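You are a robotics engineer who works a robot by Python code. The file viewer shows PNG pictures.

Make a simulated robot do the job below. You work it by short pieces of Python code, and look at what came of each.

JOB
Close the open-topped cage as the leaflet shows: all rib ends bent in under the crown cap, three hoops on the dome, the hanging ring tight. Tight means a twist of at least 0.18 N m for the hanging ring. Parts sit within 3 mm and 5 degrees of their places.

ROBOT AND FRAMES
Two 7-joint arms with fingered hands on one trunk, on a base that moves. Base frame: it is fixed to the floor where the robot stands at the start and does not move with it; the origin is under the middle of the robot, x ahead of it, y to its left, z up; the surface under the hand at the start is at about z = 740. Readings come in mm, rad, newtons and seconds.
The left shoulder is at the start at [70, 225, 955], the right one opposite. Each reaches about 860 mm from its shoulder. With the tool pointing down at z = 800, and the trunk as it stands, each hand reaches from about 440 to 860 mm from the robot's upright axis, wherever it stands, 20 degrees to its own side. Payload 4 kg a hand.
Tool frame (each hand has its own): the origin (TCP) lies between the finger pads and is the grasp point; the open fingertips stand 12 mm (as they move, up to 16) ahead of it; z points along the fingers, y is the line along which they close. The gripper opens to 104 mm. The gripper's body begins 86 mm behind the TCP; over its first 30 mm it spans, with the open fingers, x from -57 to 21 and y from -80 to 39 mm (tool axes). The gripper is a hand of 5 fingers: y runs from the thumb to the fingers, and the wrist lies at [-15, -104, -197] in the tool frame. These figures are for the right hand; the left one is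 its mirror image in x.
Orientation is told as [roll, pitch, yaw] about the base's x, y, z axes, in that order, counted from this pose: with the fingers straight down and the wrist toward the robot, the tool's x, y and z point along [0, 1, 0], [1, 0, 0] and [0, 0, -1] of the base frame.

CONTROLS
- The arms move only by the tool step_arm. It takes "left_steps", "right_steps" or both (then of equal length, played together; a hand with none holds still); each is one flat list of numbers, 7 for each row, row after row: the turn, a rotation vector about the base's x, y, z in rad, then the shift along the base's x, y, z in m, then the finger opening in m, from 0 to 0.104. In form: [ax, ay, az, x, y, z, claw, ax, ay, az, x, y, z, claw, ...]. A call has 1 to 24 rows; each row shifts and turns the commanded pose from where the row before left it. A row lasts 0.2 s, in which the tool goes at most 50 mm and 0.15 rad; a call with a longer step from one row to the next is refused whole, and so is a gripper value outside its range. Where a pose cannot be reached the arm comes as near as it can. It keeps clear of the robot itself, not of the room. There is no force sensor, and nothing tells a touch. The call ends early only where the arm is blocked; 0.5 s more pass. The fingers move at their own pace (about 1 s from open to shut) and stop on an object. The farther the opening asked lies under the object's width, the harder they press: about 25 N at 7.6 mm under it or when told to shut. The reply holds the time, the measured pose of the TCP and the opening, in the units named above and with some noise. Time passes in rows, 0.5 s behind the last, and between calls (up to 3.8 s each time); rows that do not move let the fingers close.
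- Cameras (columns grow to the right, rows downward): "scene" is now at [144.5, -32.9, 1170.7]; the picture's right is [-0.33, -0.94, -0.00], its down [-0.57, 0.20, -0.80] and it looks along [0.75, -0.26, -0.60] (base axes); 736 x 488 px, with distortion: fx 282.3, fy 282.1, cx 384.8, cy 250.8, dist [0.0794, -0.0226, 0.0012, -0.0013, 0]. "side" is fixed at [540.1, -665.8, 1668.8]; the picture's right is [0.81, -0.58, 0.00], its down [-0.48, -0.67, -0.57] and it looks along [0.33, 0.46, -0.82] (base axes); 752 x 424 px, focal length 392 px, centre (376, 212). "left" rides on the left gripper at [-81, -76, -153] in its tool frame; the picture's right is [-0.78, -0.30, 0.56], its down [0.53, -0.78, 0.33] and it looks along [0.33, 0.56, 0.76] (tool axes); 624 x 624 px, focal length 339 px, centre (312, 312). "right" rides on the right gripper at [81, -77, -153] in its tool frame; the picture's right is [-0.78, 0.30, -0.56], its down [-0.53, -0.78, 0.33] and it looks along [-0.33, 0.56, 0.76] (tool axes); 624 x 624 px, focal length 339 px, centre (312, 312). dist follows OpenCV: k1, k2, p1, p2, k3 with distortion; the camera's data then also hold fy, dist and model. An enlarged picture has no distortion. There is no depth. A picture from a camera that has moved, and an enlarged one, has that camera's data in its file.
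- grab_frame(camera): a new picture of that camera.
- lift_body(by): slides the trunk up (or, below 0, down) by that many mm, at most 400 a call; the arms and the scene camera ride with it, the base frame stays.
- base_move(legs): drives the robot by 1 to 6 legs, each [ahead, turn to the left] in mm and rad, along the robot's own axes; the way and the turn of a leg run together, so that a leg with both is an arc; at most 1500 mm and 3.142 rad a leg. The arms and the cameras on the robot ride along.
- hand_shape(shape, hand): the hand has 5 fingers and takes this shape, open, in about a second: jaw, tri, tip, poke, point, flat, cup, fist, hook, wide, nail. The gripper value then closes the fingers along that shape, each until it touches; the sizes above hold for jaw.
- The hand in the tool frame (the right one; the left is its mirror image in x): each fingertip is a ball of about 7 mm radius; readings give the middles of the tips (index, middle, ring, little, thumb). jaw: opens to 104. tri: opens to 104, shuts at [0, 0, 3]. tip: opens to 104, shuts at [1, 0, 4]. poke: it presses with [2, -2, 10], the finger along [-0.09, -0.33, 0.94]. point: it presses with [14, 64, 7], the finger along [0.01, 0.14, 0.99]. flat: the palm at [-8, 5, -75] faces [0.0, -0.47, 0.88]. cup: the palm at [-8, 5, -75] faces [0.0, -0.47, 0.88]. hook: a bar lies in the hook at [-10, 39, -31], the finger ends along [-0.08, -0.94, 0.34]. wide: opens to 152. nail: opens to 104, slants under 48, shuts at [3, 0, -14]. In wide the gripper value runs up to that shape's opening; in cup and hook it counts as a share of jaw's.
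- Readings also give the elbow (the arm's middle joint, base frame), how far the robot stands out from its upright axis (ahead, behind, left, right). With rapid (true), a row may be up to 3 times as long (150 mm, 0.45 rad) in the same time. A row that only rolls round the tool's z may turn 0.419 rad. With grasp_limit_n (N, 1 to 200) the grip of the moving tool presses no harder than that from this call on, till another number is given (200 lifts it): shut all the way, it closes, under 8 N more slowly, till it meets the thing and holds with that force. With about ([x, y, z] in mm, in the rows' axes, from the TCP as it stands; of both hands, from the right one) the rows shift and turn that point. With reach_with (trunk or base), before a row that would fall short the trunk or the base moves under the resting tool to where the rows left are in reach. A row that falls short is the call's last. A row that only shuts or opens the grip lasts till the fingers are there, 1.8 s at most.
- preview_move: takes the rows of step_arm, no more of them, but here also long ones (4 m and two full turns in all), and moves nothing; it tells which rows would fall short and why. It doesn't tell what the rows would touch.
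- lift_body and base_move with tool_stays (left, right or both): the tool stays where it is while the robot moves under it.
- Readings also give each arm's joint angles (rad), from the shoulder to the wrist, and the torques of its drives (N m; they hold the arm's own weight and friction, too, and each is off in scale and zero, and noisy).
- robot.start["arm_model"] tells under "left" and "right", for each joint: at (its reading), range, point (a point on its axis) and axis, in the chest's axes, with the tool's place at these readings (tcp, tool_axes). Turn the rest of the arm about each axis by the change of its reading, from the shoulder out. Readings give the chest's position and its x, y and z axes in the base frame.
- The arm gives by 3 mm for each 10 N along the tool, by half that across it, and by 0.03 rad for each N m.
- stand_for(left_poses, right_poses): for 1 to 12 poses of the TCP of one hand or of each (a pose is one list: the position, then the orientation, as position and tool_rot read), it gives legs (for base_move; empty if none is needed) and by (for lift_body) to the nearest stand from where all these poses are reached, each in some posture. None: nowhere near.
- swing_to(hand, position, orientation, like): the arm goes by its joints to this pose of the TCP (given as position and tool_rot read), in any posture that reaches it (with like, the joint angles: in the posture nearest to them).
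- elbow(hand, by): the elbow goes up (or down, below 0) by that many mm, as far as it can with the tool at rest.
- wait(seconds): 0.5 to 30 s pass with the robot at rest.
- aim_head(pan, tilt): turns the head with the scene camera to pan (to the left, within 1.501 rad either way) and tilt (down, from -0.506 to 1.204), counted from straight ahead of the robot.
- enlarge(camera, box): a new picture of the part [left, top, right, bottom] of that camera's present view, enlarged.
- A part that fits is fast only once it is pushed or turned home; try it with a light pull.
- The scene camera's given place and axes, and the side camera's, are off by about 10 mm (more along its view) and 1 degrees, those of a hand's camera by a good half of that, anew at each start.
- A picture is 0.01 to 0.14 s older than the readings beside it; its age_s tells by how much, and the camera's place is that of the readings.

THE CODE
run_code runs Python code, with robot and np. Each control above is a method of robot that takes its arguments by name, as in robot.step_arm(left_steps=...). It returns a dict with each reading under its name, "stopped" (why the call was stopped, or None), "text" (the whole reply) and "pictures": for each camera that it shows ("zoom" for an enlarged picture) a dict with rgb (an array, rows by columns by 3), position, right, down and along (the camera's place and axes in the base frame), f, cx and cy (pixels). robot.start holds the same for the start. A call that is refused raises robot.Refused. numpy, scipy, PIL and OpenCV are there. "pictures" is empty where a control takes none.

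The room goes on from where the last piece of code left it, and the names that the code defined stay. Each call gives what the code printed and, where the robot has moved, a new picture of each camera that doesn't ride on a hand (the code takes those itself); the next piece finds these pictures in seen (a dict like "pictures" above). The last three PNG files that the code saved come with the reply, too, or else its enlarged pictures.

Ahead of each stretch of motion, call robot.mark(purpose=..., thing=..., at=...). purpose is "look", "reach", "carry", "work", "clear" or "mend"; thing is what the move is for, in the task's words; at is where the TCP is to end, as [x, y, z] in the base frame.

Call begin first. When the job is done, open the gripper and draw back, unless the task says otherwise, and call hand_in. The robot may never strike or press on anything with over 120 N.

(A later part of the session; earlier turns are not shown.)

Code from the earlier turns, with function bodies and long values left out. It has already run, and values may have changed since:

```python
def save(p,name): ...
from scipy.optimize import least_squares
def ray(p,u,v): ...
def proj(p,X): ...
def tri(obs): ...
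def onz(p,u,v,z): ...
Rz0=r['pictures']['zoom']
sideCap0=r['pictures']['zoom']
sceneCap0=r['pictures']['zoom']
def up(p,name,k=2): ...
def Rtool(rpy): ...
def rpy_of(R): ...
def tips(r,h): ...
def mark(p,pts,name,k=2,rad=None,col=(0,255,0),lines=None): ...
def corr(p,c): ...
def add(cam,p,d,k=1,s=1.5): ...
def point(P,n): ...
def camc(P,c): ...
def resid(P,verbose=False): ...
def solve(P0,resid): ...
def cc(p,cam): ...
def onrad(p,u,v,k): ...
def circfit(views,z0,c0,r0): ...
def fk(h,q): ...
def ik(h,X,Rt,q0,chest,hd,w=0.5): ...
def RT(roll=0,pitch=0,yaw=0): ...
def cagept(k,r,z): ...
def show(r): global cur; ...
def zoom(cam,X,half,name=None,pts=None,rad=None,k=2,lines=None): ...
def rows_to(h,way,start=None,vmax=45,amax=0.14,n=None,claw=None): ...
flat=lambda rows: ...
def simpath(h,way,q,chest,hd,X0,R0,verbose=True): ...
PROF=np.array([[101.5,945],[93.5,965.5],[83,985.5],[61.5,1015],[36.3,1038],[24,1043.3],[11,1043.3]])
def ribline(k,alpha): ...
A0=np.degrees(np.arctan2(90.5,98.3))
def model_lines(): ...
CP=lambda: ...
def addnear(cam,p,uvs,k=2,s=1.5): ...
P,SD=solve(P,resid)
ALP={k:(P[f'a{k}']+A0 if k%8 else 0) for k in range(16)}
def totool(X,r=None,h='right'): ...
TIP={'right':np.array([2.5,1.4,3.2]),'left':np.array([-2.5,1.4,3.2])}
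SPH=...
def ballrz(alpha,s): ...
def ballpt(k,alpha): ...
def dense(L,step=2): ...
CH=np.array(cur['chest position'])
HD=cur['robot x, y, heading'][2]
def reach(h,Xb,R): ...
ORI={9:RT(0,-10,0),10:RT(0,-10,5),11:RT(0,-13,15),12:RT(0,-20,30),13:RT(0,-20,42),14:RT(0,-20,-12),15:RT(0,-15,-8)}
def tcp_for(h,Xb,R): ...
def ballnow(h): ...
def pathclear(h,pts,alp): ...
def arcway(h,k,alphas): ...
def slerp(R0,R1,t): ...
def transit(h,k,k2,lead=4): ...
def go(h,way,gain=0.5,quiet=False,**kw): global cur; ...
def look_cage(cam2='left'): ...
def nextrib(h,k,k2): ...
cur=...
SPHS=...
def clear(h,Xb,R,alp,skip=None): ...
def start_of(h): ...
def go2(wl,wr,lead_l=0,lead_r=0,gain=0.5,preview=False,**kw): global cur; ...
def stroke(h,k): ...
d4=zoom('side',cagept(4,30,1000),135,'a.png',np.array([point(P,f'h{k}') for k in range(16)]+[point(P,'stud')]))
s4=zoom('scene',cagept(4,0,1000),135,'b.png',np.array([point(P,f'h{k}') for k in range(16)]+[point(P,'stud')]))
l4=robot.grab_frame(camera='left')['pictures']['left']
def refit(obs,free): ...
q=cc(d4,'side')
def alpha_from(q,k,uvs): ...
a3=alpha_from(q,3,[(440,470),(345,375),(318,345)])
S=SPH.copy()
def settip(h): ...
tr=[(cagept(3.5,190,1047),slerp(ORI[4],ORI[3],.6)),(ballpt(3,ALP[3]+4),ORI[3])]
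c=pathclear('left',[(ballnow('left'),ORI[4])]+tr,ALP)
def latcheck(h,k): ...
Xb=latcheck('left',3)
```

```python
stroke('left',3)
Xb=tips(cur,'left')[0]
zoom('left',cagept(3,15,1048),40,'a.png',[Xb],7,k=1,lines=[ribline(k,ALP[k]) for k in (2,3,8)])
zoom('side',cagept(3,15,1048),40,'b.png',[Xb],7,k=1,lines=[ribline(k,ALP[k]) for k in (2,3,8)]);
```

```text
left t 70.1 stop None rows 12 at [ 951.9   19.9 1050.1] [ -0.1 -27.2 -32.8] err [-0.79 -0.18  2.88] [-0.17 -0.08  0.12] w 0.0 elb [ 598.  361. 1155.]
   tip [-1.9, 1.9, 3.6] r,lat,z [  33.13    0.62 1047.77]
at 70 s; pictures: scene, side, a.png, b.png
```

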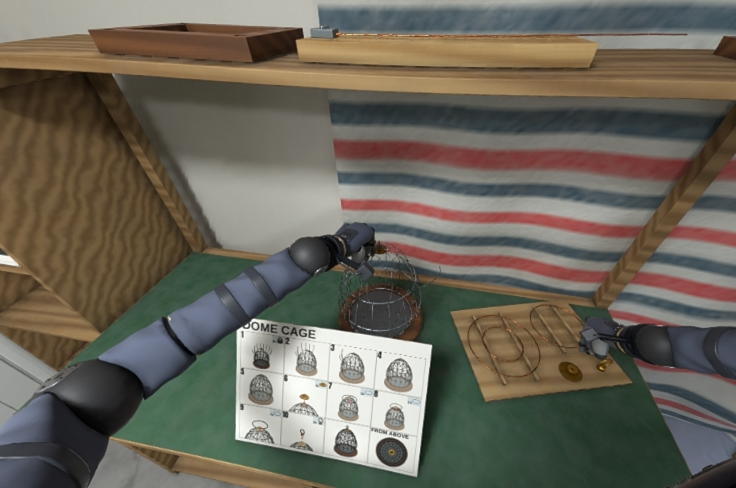

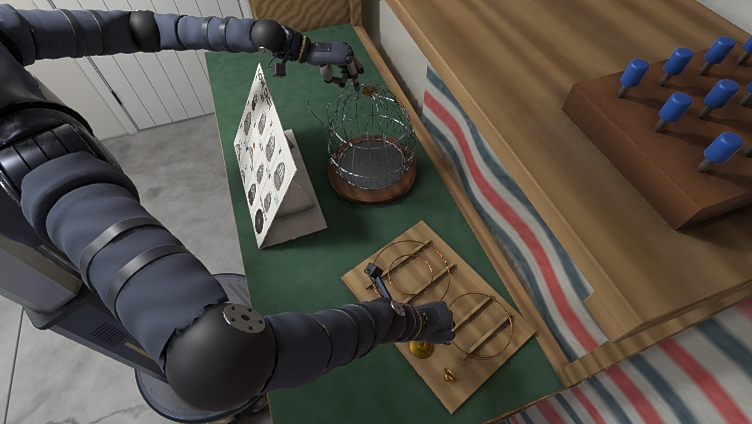

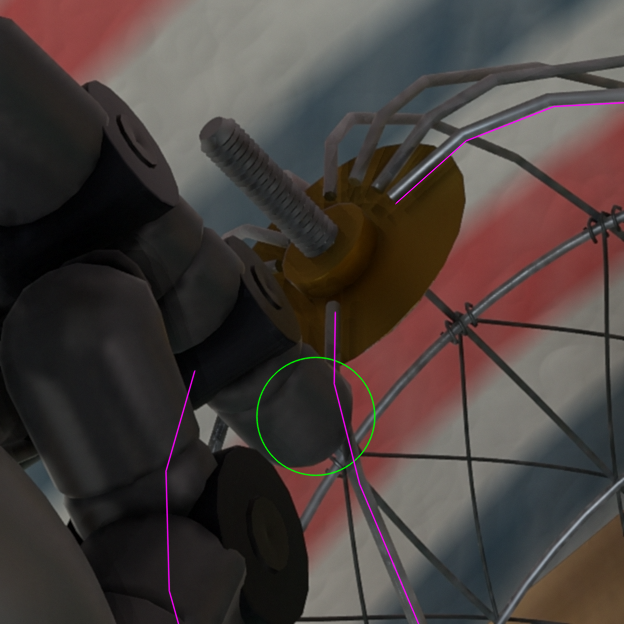

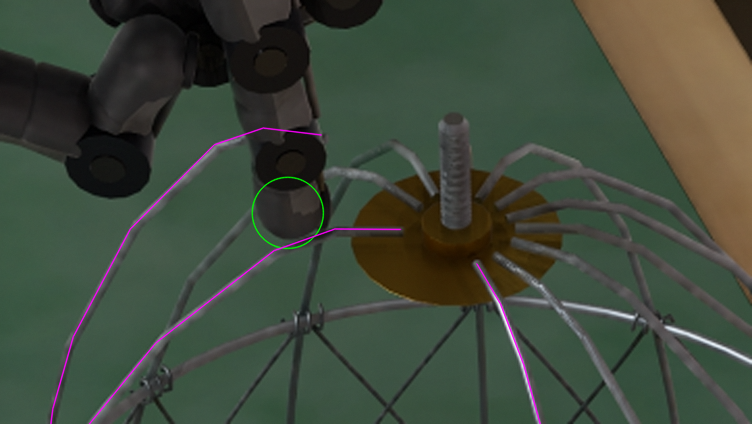

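```python
ORI[2]=RT(0,-24,-38)
TIP['left']=np.array([-1.8,1.2,3.3])
tr=[(cagept(3,52,1066),ORI[3]),(ballpt(2,ALP[2]+4),ORI[2])]
c=pathclear('left',[(cagept(3,38,1052),ORI[3])]+tr,ALP); print(c)
robot.mark(purpose='mend',thing='rib end that stopped short',at=tcp_for('left',ballpt(2,0),ORI[2]).tolist())
if c[0]>1:
    go('left',[(tcp_for('left',X,R_),R_,0,30) for X,R_ in tr]+arcway('left',2,[10,6,2,-1.8]),gain=0.2); latcheck('left',2); ALP[2]=0
    tr=[(cagept(2.2,56,1066),slerp(ORI[2],ORI[4],.2)),(cagept(3.2,130,1072),slerp(ORI[2],ORI[4],.7)),(cagept(3.6,172,1060),ORI[4]),(ballpt(4,ALP[4]+4),ORI[4])]
    c=pathclear('left',tr,ALP); print(c)
    robot.mark(purpose='reach',thing='rib end',at=tcp_for('left',*tr[-1]).tolist())
    if c[0]>2: go('left',[(tcp_for('left',X,R_),R_,0,42) for X,R_ in tr],gain=0.4)
Xb=latcheck('left',4)
zoom('left',Xb,30,'a.png',[Xb],7,k=1,lines=[ribline(4,ALP[4])])
zoom('side',cagept(4,70,1050),80,'b.png',[Xb],7,k=2,lines=[ribline(k,ALP[k]) for k in (2,3,4,5)]);
```

```text
(5.3, 3, 0)
left t 71.8 stop None rows 6 at [ 960.2   27.7 1049.9] [  0.2 -23.8 -37.9] err [-1.97 -1.9   2.78] [0.26 0.08 0.14] w 0.0 elb [ 606.  363. 1177.]
   tip [-3.1, -3.4, 2.4] r,lat,z [  37.48    5.51 1046.32]
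(8.2, 4, 0)
left t 73.6 stop None rows 6 at [ 816.    39.3 1052.8] [  0.  -25.  -20.2] err [ 2.55 -1.33 -0.43] [ 0.01  0.02 -0.17] w 0.0 elb [ 555.  400. 1109.]
   tip [-2.8, -0.9, 2.7] r,lat,z [ 169.96    1.44 1049.97]
at 74 s; pictures: scene, side, a.png, b.png
```

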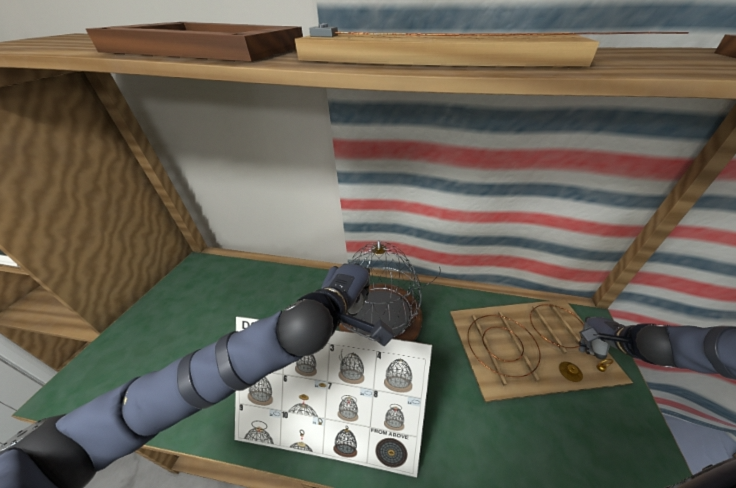

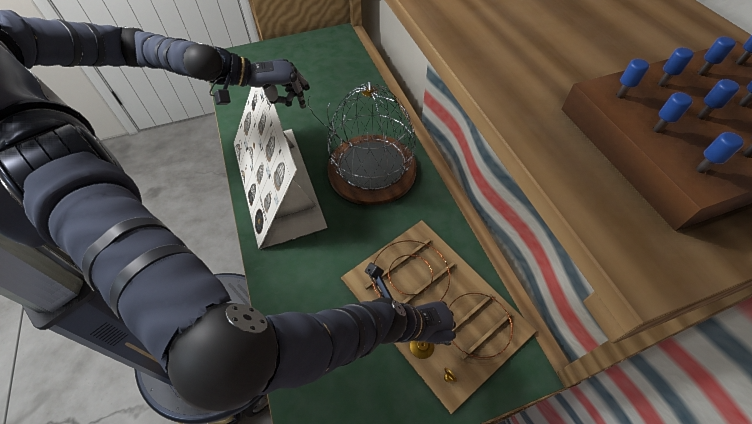

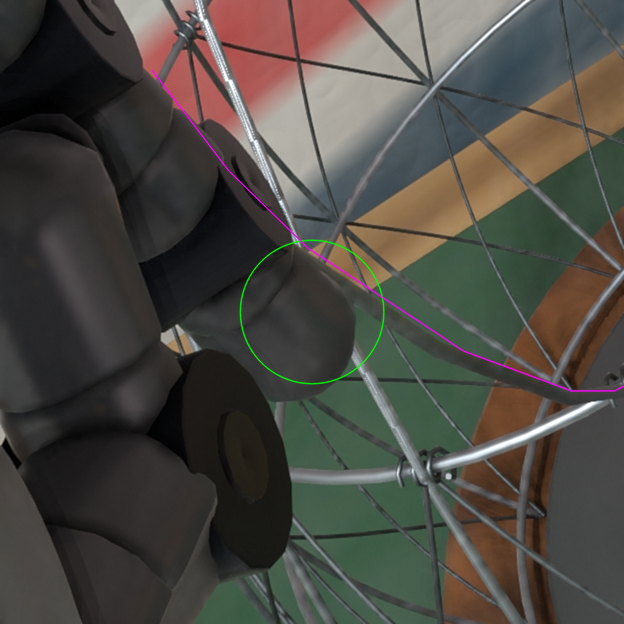

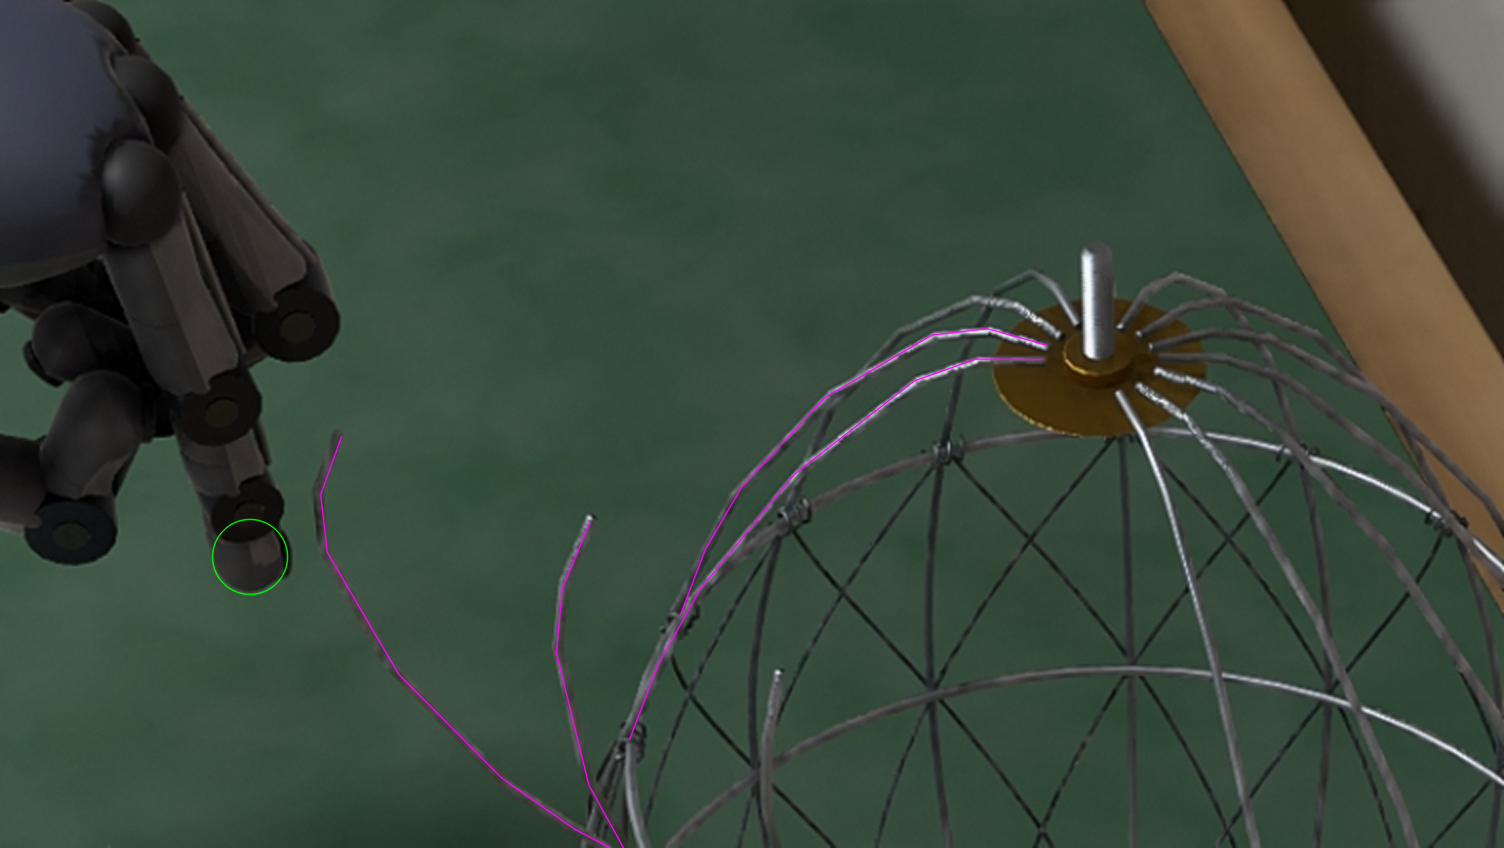

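```python
def stroke(h,k):
    settip(h); t0=np.array(cur[h+'_fingertips'][0])
    a0=ALP[k]; n=int(np.ceil((a0-4-6)/8)); al=[a0]+list(np.linspace(a0-4,6,n+1))+[2,-1.3]
    robot.mark(purpose='work',thing='rib end',at=tcp_for(h,ballpt(k,0),ORI[k]).tolist())
    r=go(h,arcway(h,k,al),gain=0.2); ALP[k]=0; latcheck(h,k)
    assert np.linalg.norm(np.array(r[h+'_fingertips'][0])-t0)<6
stroke('left',4); nextrib('left',4,5); latcheck('left',5); stroke('left',5); nextrib('left',5,6)
Xb=latcheck('left',6)
zoom('left',Xb,30,'a.png',[Xb],7,k=1,lines=[ribline(6,ALP[6])])
zoom('side',cagept(6,60,1050),90,'b.png',[Xb],7,k=2,lines=[ribline(k,ALP[k]) for k in (4,5,6,7)]);
```

```text
left t 76.3 stop None rows 11 at [ 944.1    8.2 1049.7] [ -0.1 -25.2 -19.9] err [-2.37 -0.27  2.03] [-0.17 -0.16  0.07] w 0.0 elb [ 602.  335. 1141.]
   tip [-2.2, 1.2, 2.5] r,lat,z [  36.25    0.65 1047.95]
   clear (7.2, 5, 0)
left t 78.2 stop None rows 6 at [ 831.5  -23.4 1062.7] [  0.  -21.7   0.1] err [-0.22 -0.66 -0.46] [-0.    0.28  0.11] w 0.0 elb [ 599.  283. 1125.]
   tip [-2.2, 1.2, 2.5] r,lat,z [ 148.96    0.48 1060.82]
left t 80.6 stop None rows 10 at [ 941.3   -6.1 1051.2] [  0.1 -21.9  -0.1] err [-1.9  -0.06  4.45] [ 0.05  0.06 -0.09] w 0.0 elb [ 628.  284. 1193.]
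   tip [-2.2, 1.2, 2.5] r,lat,z [  37.81   -0.04 1049.33]
   clear (7.3, 6, 0)
left t 82.4 stop None rows 6 at [ 840.8  -81.  1055.5] [  0.1 -22.1  15. ] err [-0.88  2.74 -2.96] [ 0.08 -0.1  -0.02] w 0.0 elb [ 619.  195. 1185.]
   tip [-2.5, 0.1, 2.9] r,lat,z [ 159.84   -2.67 1052.85]
at 82 s; pictures: scene, side, a.png, b.png
```

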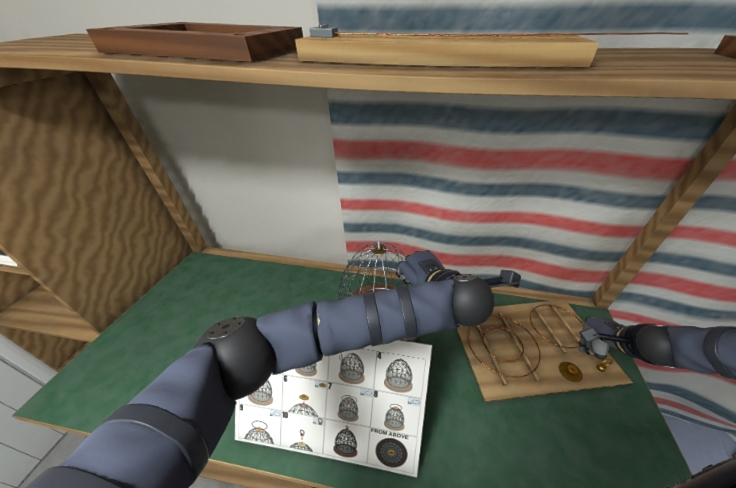

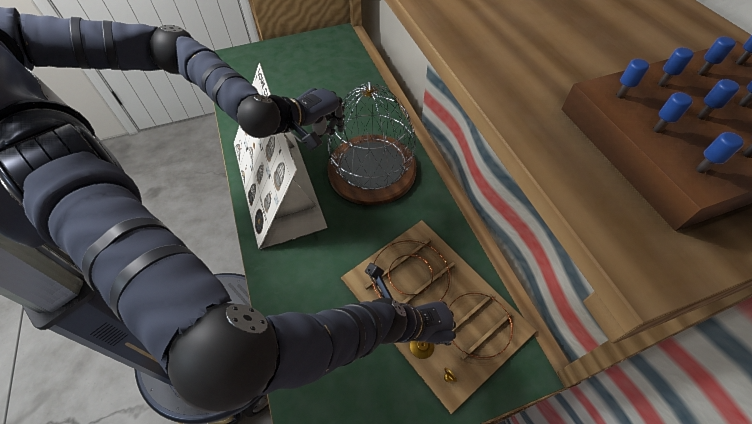

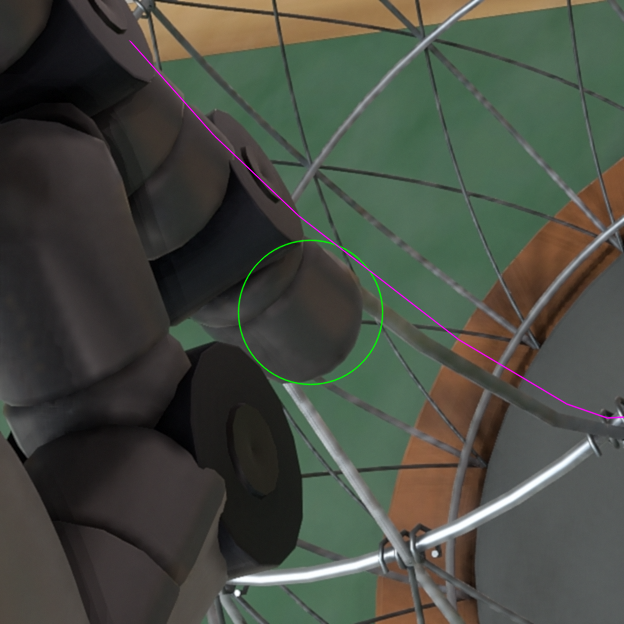

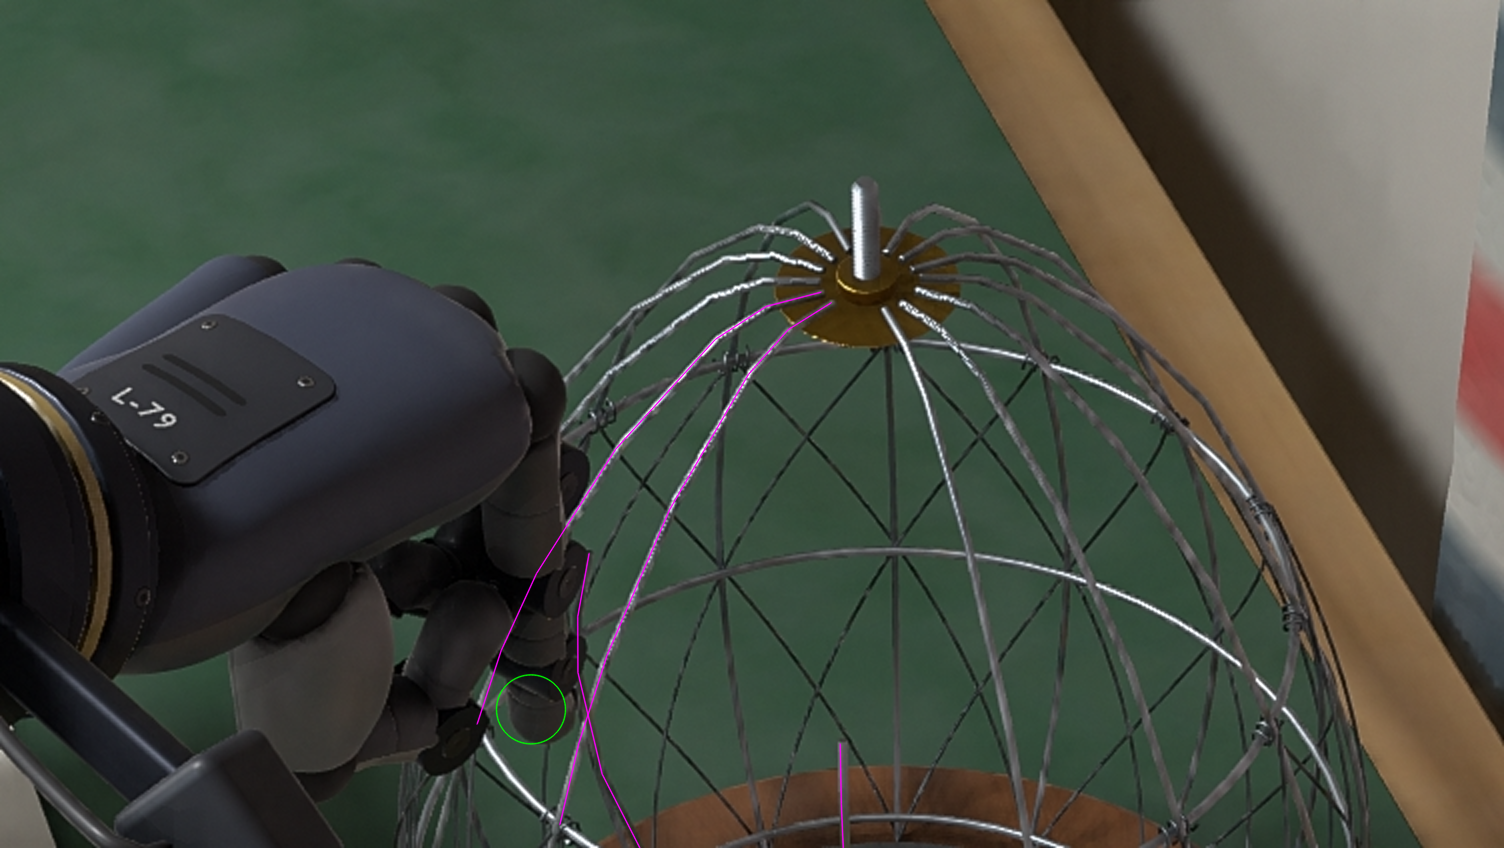

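```python
stroke('left',6)
ORI[7]=RT(0,-27,18); tr=transit('left',6,7); print(reach('left',*tr[-1]))
pv=robot.preview_move(left_steps=flat(rows_to('left',[(tcp_for('left',X,R),R,0,42) for X,R in tr])))['text']; print(pv[:150])
if pv.startswith('every'): nextrib('left',6,7)
Xb=latcheck('left',7)
zoom('left',Xb,30,'a.png',[Xb],7,k=1,lines=[ribline(7,ALP[7])])
zoom('side',cagept(7,80,1050),90,'b.png',[Xb],7,k=1,lines=[ribline(k,ALP[k]) for k in (6,7)]);
```

```text
left t 84.9 stop None rows 10 at [ 947.8  -21.1 1050.4] [ -0.2 -22.4  14.9] err [-0.44 -1.9   2.87] [-0.05 -0.43 -0.17] w 0.0 elb [ 628.  220. 1195.]
   tip [-1.9, 1.0, 3.1] r,lat,z [  36.24    1.17 1047.92]
603.6911244848276
left hand would fall short: row 4, 5, 6, 7 (row 4: the arm would meet the robot's body; short by 5.0 mm and 0.0 rad; no clear posture reaches the last
   tip [-1.9, 1.0, 3.1] r,lat,z [  33.93  -12.79 1047.92]
at 85 s; pictures: scene, side, a.png, b.png
```

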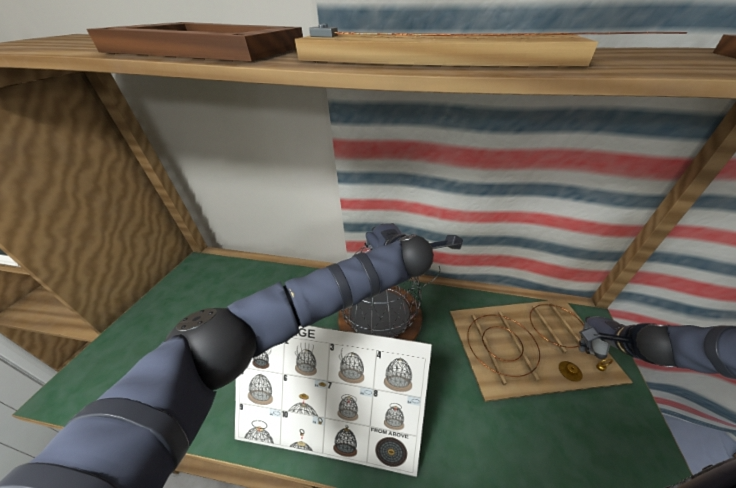

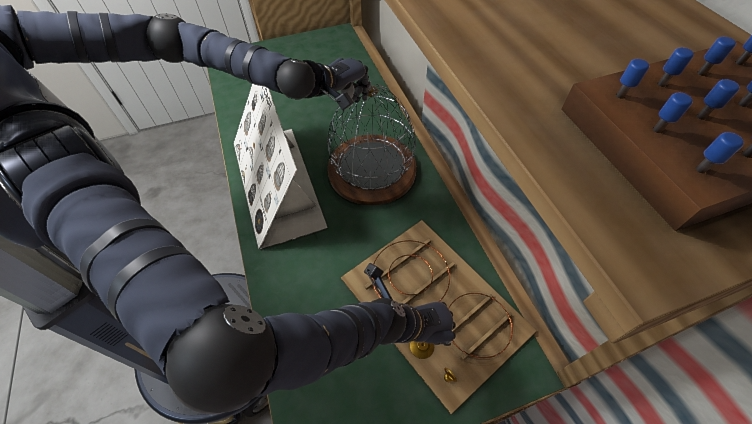

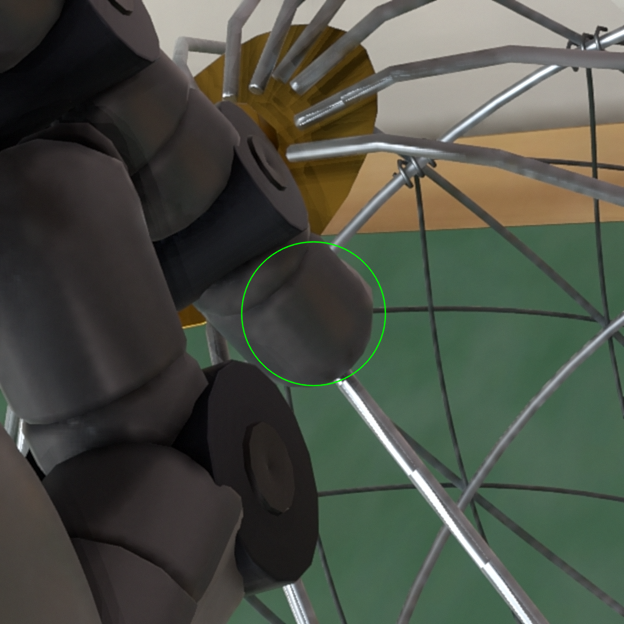

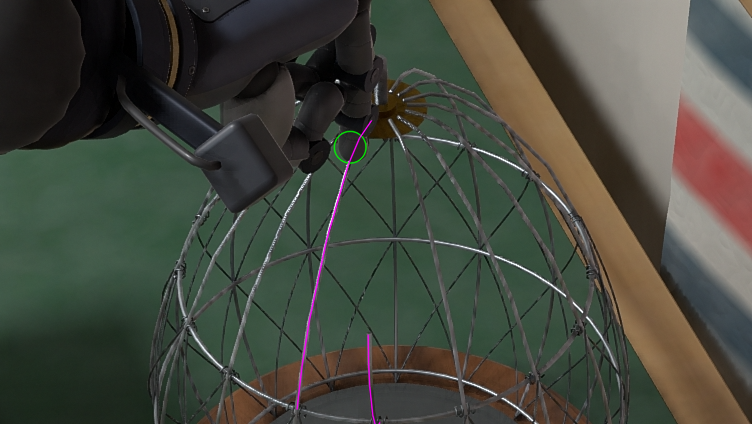

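```python
settip('left')
for pit,yaw in [(-20,-10),(-20,-20),(-25,-25),(-20,-35),(-15,-40),(-15,-25)]:
    ORI[7]=RT(0,pit,yaw); tr=transit('left',6,7); alp=dict(ALP); cs=[]
    for a in np.linspace(ALP[7]+4,0,6):
        alp[7]=min(a,ALP[7]); cs.append(clear('left',ballpt(7,a),ORI[7],alp,7))
    pv=robot.preview_move(left_steps=flat(rows_to('left',[(tcp_for('left',X,R),R,0,42) for X,R in tr])))['text']
    print(pit,yaw,pathclear('left',tr,ALP),min(cs,key=lambda c:c[0]),pv[:110].replace('\n',' '))
```

```text
-20 -10 (0.8, 7, 10) (0.8, 7, 10) every row is in reach left fingertips at the last pose, as now bent (base frame): [[872.0, -151.0, 1037.0], [8
-20 -20 (1.6, 7, 10) (1.6, 7, 10) every row is in reach left fingertips at the last pose, as now bent (base frame): [[872.0, -150.0, 1037.0], [8
-25 -25 (2.0, 7, 10) (2.0, 7, 10) every row is in reach left fingertips at the last pose, as now bent (base frame): [[872.0, -151.0, 1037.0], [8
-20 -35 (2.7, 7, 11) (2.7, 7, 11) every row is in reach left fingertips at the last pose, as now bent (base frame): [[872.0, -151.0, 1037.0], [8
-15 -40 (2.5, 7, 11) (2.5, 7, 11) every row is in reach left fingertips at the last pose, as now bent (base frame): [[872.0, -150.0, 1036.0], [8
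-15 -25 (1.5, 7, 10) (2.8, 7, 10) every row is in reach left fingertips at the last pose, as now bent (base frame): [[872.0, -150.0, 1036.0], [8
at 85 s; pictures: scene, side
```

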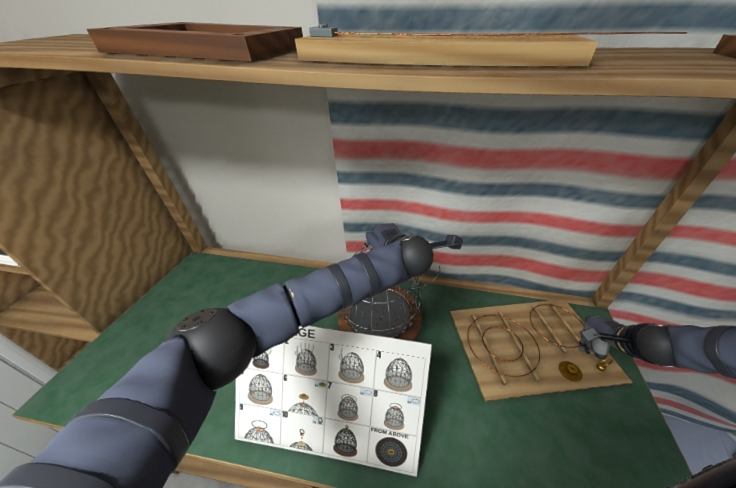

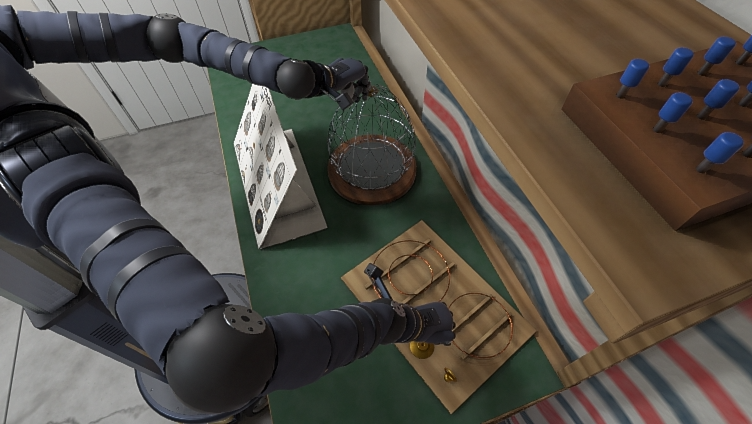

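```python
ORI[7]=RT(0,-21,-25)
tr=[(cagept(6.2,56,1066),slerp(ORI[6],ORI[7],.2)),(cagept(6.7,140,1078),slerp(ORI[6],ORI[7],.8)),(cagept(7,184,1066),ORI[7]),(ballpt(7,ALP[7]+4)+[0,0,2],ORI[7])]
c=pathclear('left',tr,ALP); print(c)
robot.mark(purpose='reach',thing='rib end',at=tcp_for('left',*tr[-1]).tolist())
if c[0]>1.5: go('left',[(tcp_for('left',X,R_),R_,0,42) for X,R_ in tr],gain=0.4)
Xb=latcheck('left',7)
zoom('left',Xb,30,'a.png',[Xb],7,k=1,lines=[ribline(7,ALP[7])])
zoom('side',Xb,40,'b.png',[Xb],7,k=1,lines=[ribline(k,ALP[k]) for k in (6,7)])
zoom('scene',cagept(0,0,1045),45,'c.png',None,7,k=1);
```

```text
(1.9, 7, 0)
left t 86.8 stop None rows 7 at [ 869.1 -151.3 1043.4] [  0.1 -20.9 -25.3] err [-0.39 -2.5  -1.8 ] [ 0.13  0.03 -0.28] w 0.0 elb [ 630.  232. 1199.]
   tip [-2.3, -1.1, 2.8] r,lat,z [ 188.15   -1.48 1040.39]
at 87 s; pictures: scene, side, a.png, b.png, c.png
```

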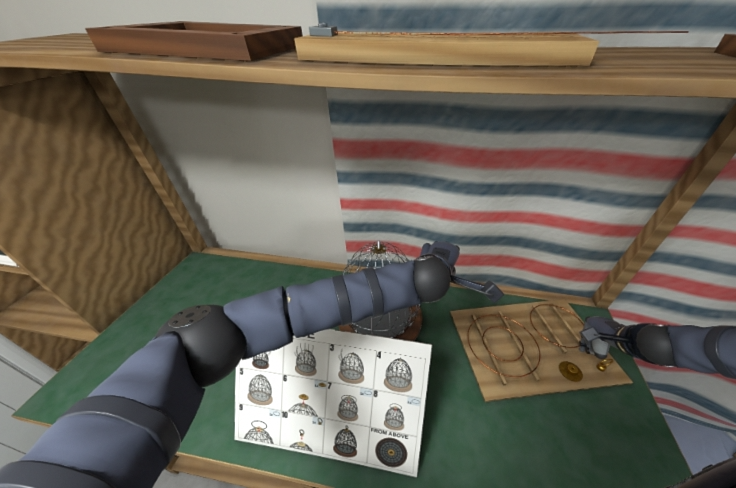

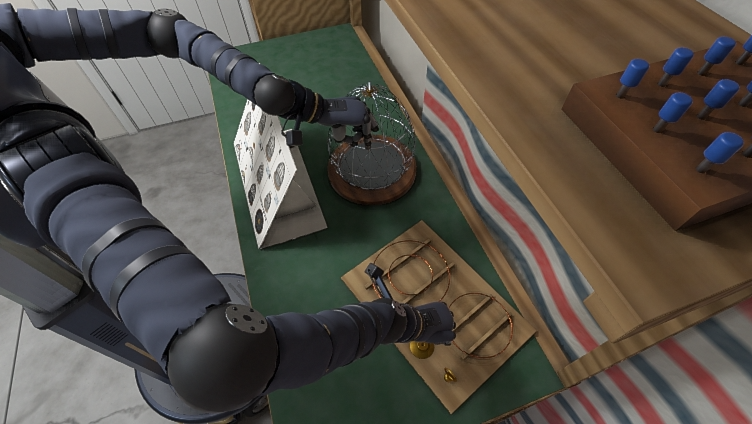

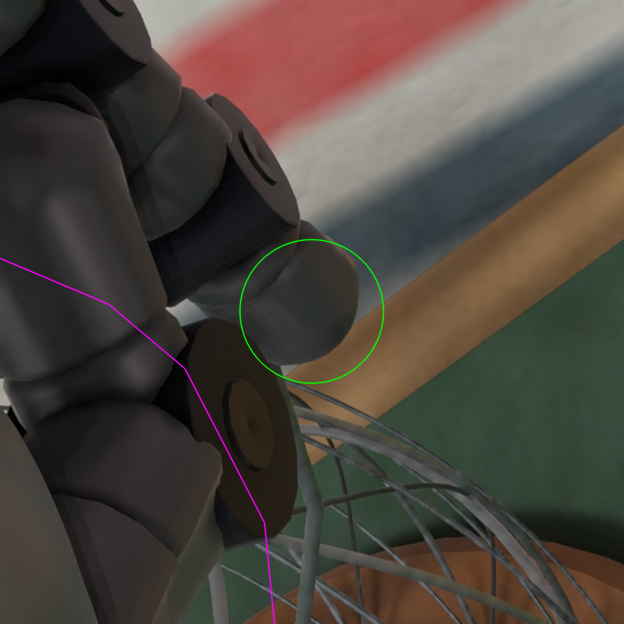

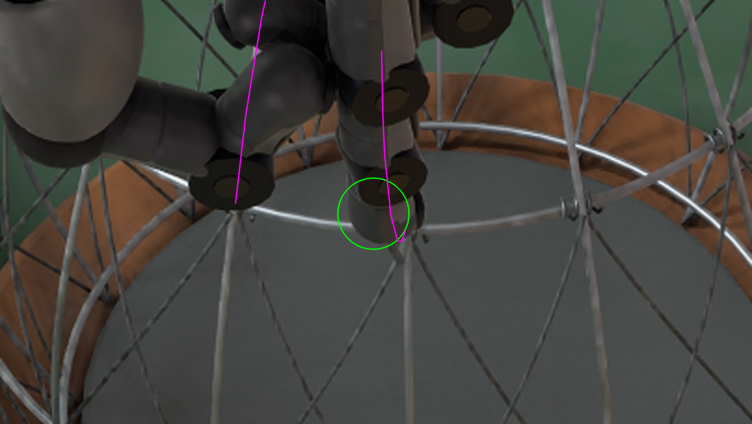

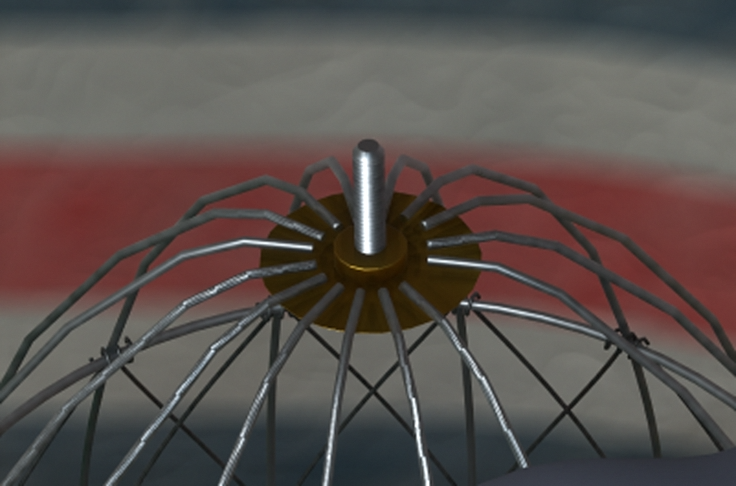

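```python
settip('left')
robot.mark(purpose='work',thing='rib end',at=tcp_for('left',ballpt(7,0),ORI[7]).tolist())
way=[(w[0]+[0,0,dz],)+w[1:] for w,dz in zip(arcway('left',7,[72,66,58,50,42]),[3,3,2,1,0])]
go('left',way,gain=0.3); Xb=latcheck('left',7)
zoom('left',Xb,40,'a.png',[Xb],7,k=1,lines=[ribline(7,42)])
zoom('side',cagept(7,80,1030),70,'b.png',[Xb],7,k=1,lines=[ribline(7,42),ribline(8,0)]);
```

```text
left t 88.2 stop None rows 5 at [ 910.9  -96.  1070.1] [  0.1 -21.  -24.9] err [ 1.01  1.14 -0.23] [ 0.11 -0.02  0.12] w 0.0 elb [ 634.  272. 1215.]
   tip [-1.8, 2.1, 3.8] r,lat,z [ 117.68    2.65 1067.3 ]
at 88 s; pictures: scene, side, a.png, b.png
```

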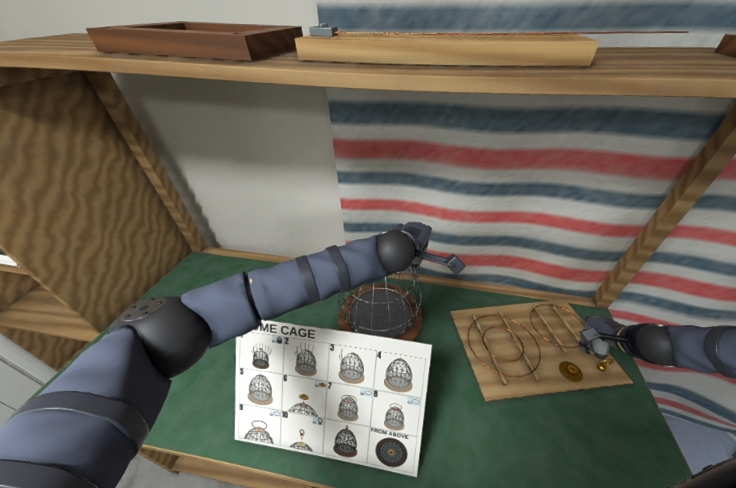

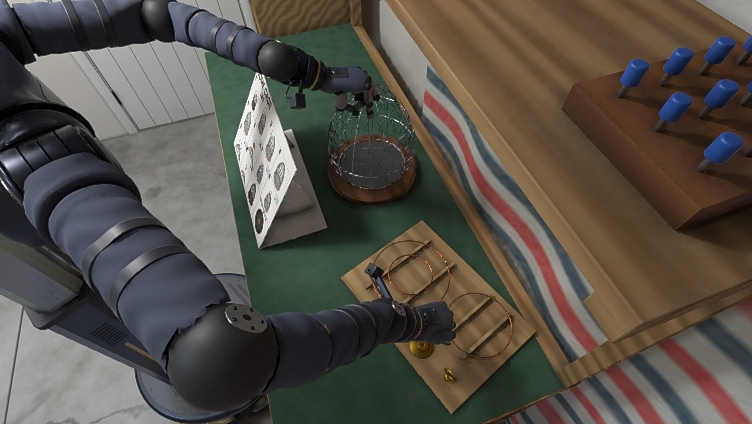

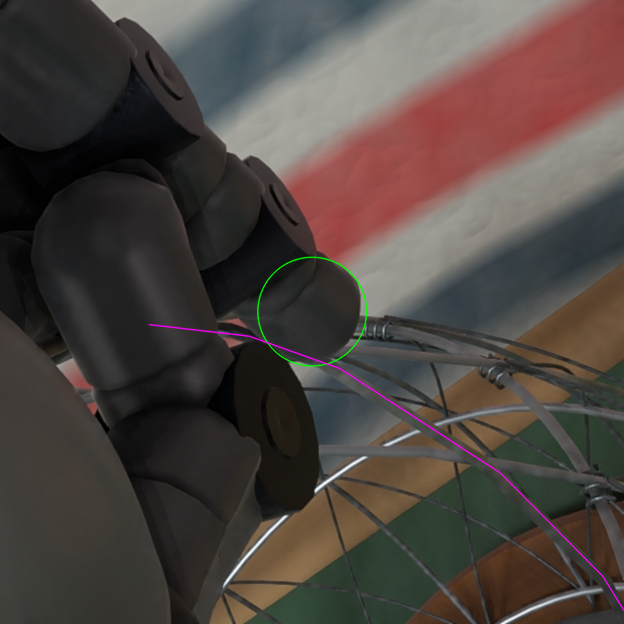

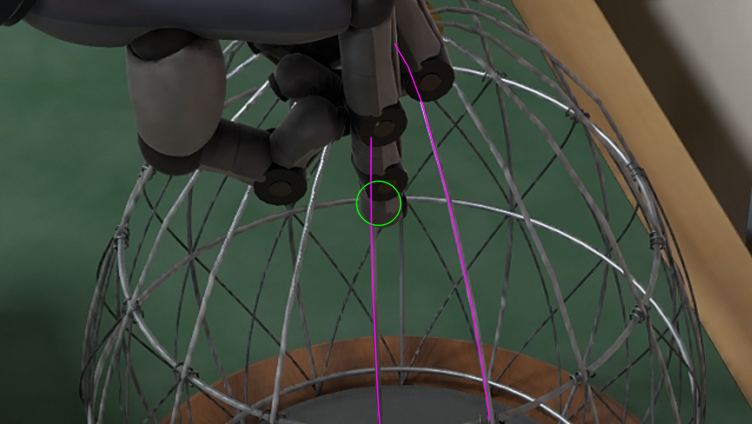

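```python
settip('left')
go('left',arcway('left',7,[35,27,19,12,6,2,-1.3]),gain=0.2); Xb=latcheck('left',7); ALP[7]=0
zoom('left',cagept(7,20,1045),40,'a.png',[Xb],7,k=1,lines=[ribline(7,0)])
zoom('side',cagept(7,20,1045),40,'b.png',[Xb],7,k=1,lines=[ribline(7,0),ribline(8,0)])
# cap seen from the waiting right hand
CAP=np.array([769.2,-509.5,764.5])
rc=zoom('right',CAP,60,'c.png',[CAP],4,k=2)
```

```text
left t 90.0 stop None rows 7 at [ 956.5  -28.3 1046.4] [  0.1 -21.  -24.9] err [-0.36 -0.43 -1.28] [ 0.11 -0.02  0.12] w 0.0 elb [ 634.  308. 1211.]
   tip [-3.1, -1.8, 2.4] r,lat,z [  38.22   -4.51 1043.51]
at 90 s; pictures: scene, side, a.png, b.png, c.png
```

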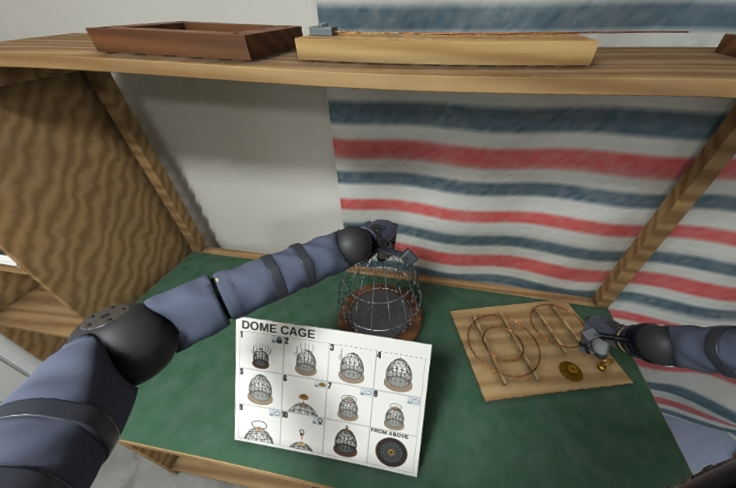

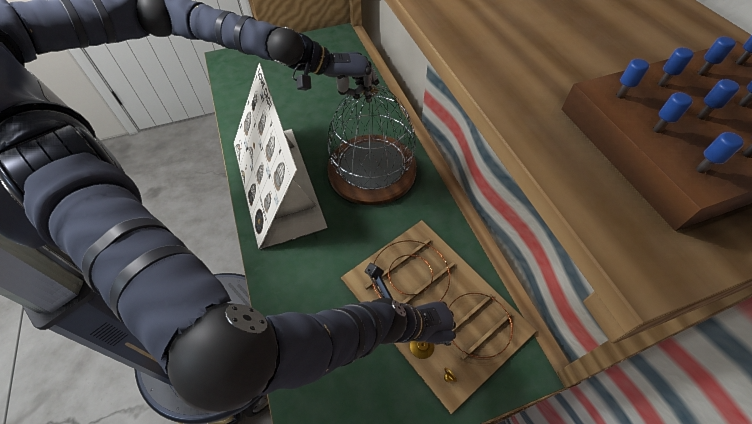

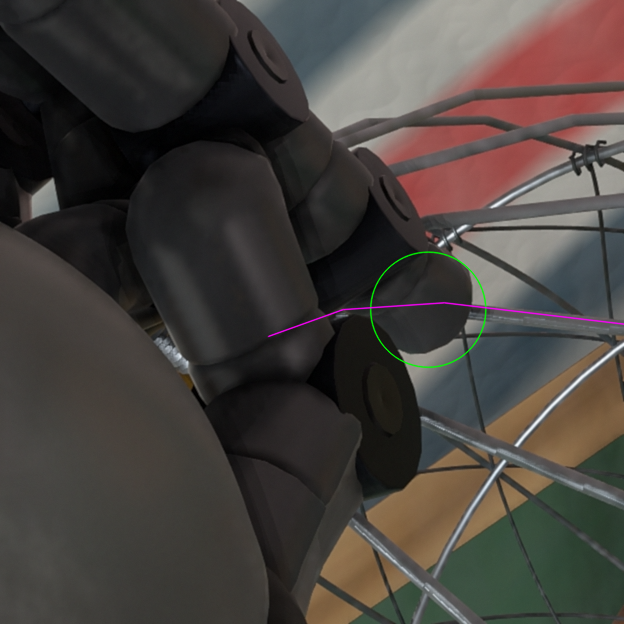

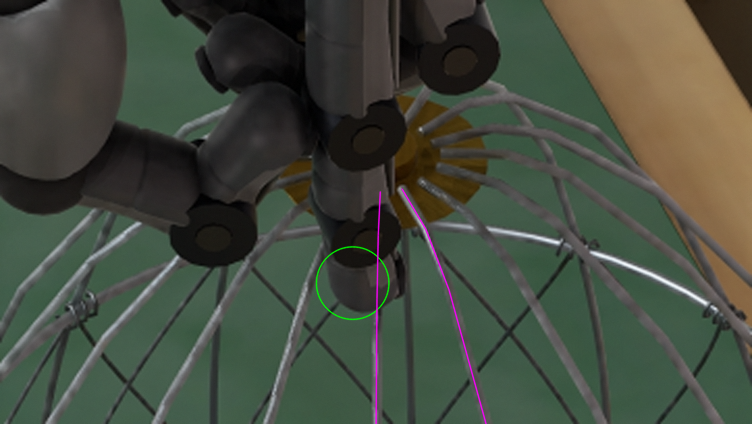

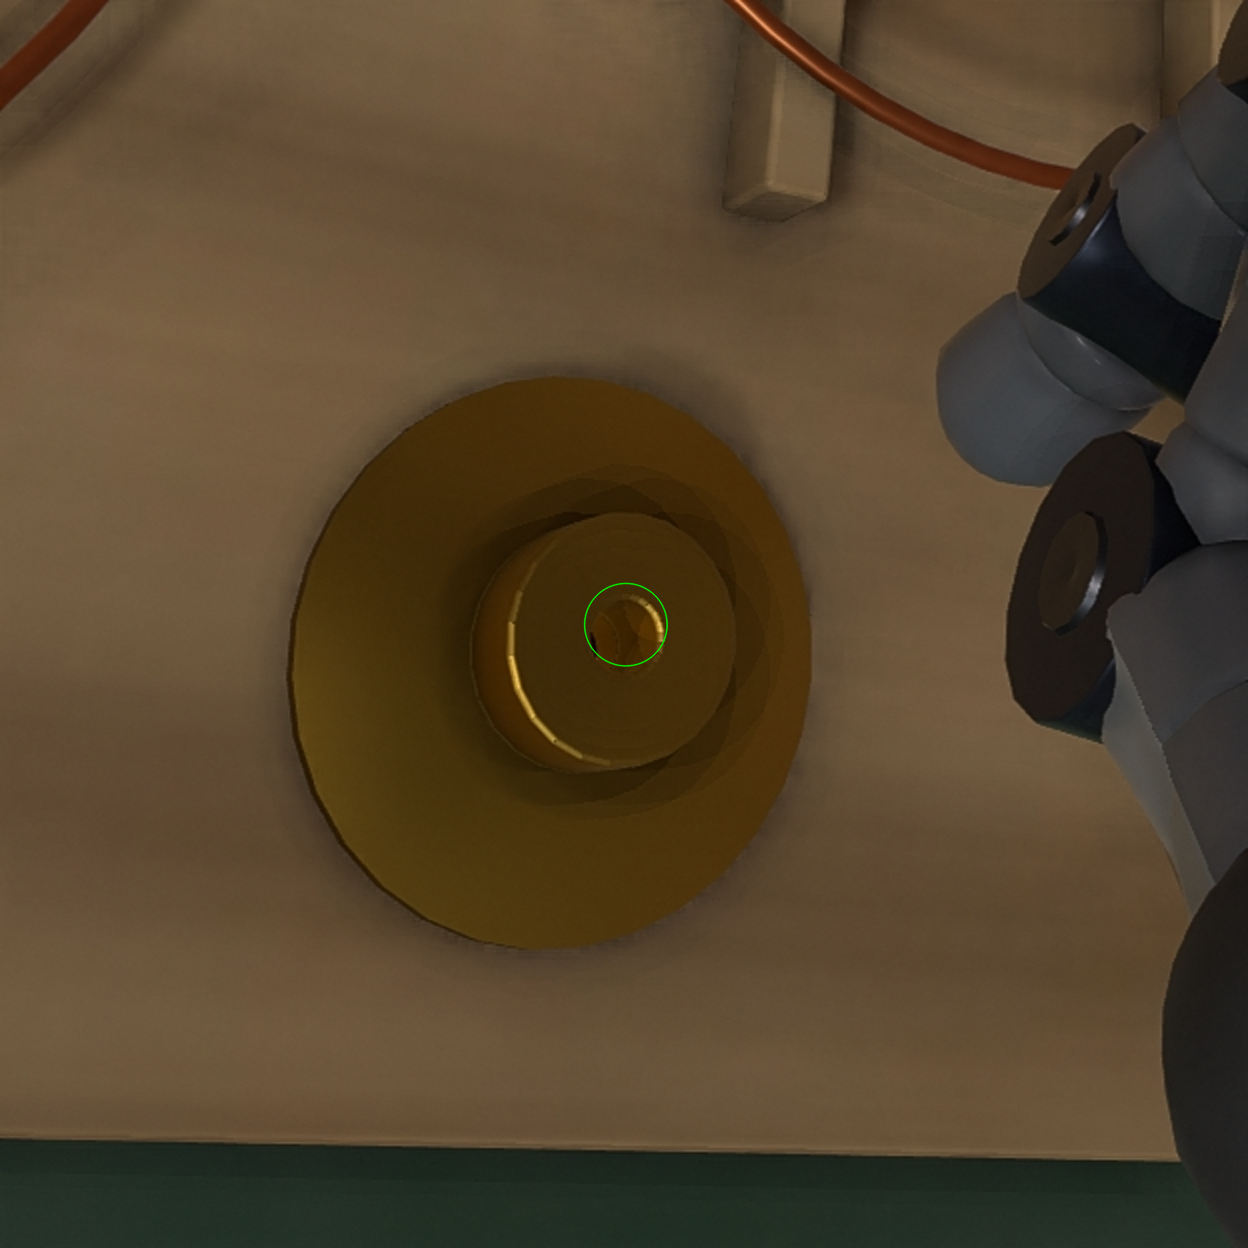

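```python
RLrest=RT(0,-40,-60); XLrest=np.array([930,205,1095.])
wl=[([945,-20,1085],ORI[7],0,40),([915,80,1115],slerp(ORI[7],RLrest,.45),0,45),(XLrest,RLrest,0,45)]
print(robot.preview_move(left_steps=flat(rows_to('left',wl)))['text'][:100])
simpath('left',wl,np.array(cur['left_joint angles']),CH,HD,*start_of('left'))
robot.mark(purpose='clear',thing='rib ends',at=XLrest.tolist())
go('left',wl)
robot.mark(purpose='reach',thing='crown cap',at=[769,-509,763])
cur=robot.hand_shape(shape='tri',hand='right'); print(cur['right_fingertips'],cur['right_grip_width'])
a=cc(sideCap0,'side');b=cc(sceneCap0,'scene');c=cc(rc,'right');rZ=cc(Rz0,'right')
h2=lambda L:[(u/2,v/2) for u,v in L]
print('cap hole',tri([(a,299,123),(b,222,266),(rZ,414,441),(c,313,317.5)]))
print('cap rim',circfit([(a,[(219,135),(296,58),(375,138),(300,214)]),(b,[(89,311),(336,340),(235,384)]),(c,h2([(293,665),(565,377),(811,650),(545,947)]))],747,[770,-510],27))
print('cap boss',circfit([(a,[(265,123),(297,91),(332,125),(300,156)]),(b,[(168,263),(276,272),(215,242),(228,292)]),(c,h2([(510,640),(620,513),(736,635),(620,768)]))],762,[770,-510],12))
for z in (750,752,754,756): print(z,np.linalg.norm(onz(c,471/2,665/2,z)[:2]-[768.6,-509.3]),np.linalg.norm(onz(b,222,329,z)[:2]-[768.6,-509.3]))
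s5=zoom('scene',cagept(0,0,1045),40,'a.png',[point(P,'stud')],3,k=2)
l5=zoom('left',cagept(0,0,1045),45,'b.png',[point(P,'stud')],3,k=2)
d5=zoom('side',cagept(0,0,1045),35,'c.png',[point(P,'stud')],3,k=2)
```

```text
every row is in reach
left fingertips at the last pose, as now bent (base frame): [[929.0, 204.0, 10
[ 945.  -20. 1085.] 0.0 [ 1.39  0.06 -1.5   1.33  0.63 -0.82  0.93] elb [ 631.  326. 1231.] wr [ 799.   65. 1232.]
[ 915.   80. 1115.] 0.0 [ 1.47  0.47 -1.59  1.59  0.98 -0.39  0.58] elb [ 582.  451. 1258.] wr [ 784.  216. 1235.]
[ 930.  205. 1095.] 0.0 [ 1.04  0.52 -0.93  1.18  2.15 -0.84 -1.18] elb [ 538.  461. 1151.] wr [ 840.  392. 1179.]
left t 92.7 stop None rows 8 at [ 927.1  204.8 1093.6] [ -0.1 -39.8 -59.9] err [-2.9 -0.2 -1.4] [0.11 0.17 0.05] w 0.0 elb [ 538.  471. 1166.]
[[8.4, 54.9, 3.9], [-8.8, 54.2, 4.7], [-24.8, -6.5, -55.9], [-36.5, -8.7, -61.8], [0.9, -55.9, 3.6]] 96.3
cap hole (array([ 768.84, -509.75,  764.36]), [0.2, 0.5, 0.9, 0.6])
cap rim (array([ 768.92, -510.2 ,  748.85,   27.99]), np.float64(0.4567135155000973))
cap boss (array([ 768.52, -509.86,  763.71,   11.85]), np.float64(0.35985601247424115))
750 9.848779536347488 5.139630284794819
752 10.617243682307684 8.271237235721507
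754 11.385742112768266 11.681074267586592
756 12.15426832443913 15.182825539742264
at 94 s; pictures: scene, side, a.png, b.png, c.png
```

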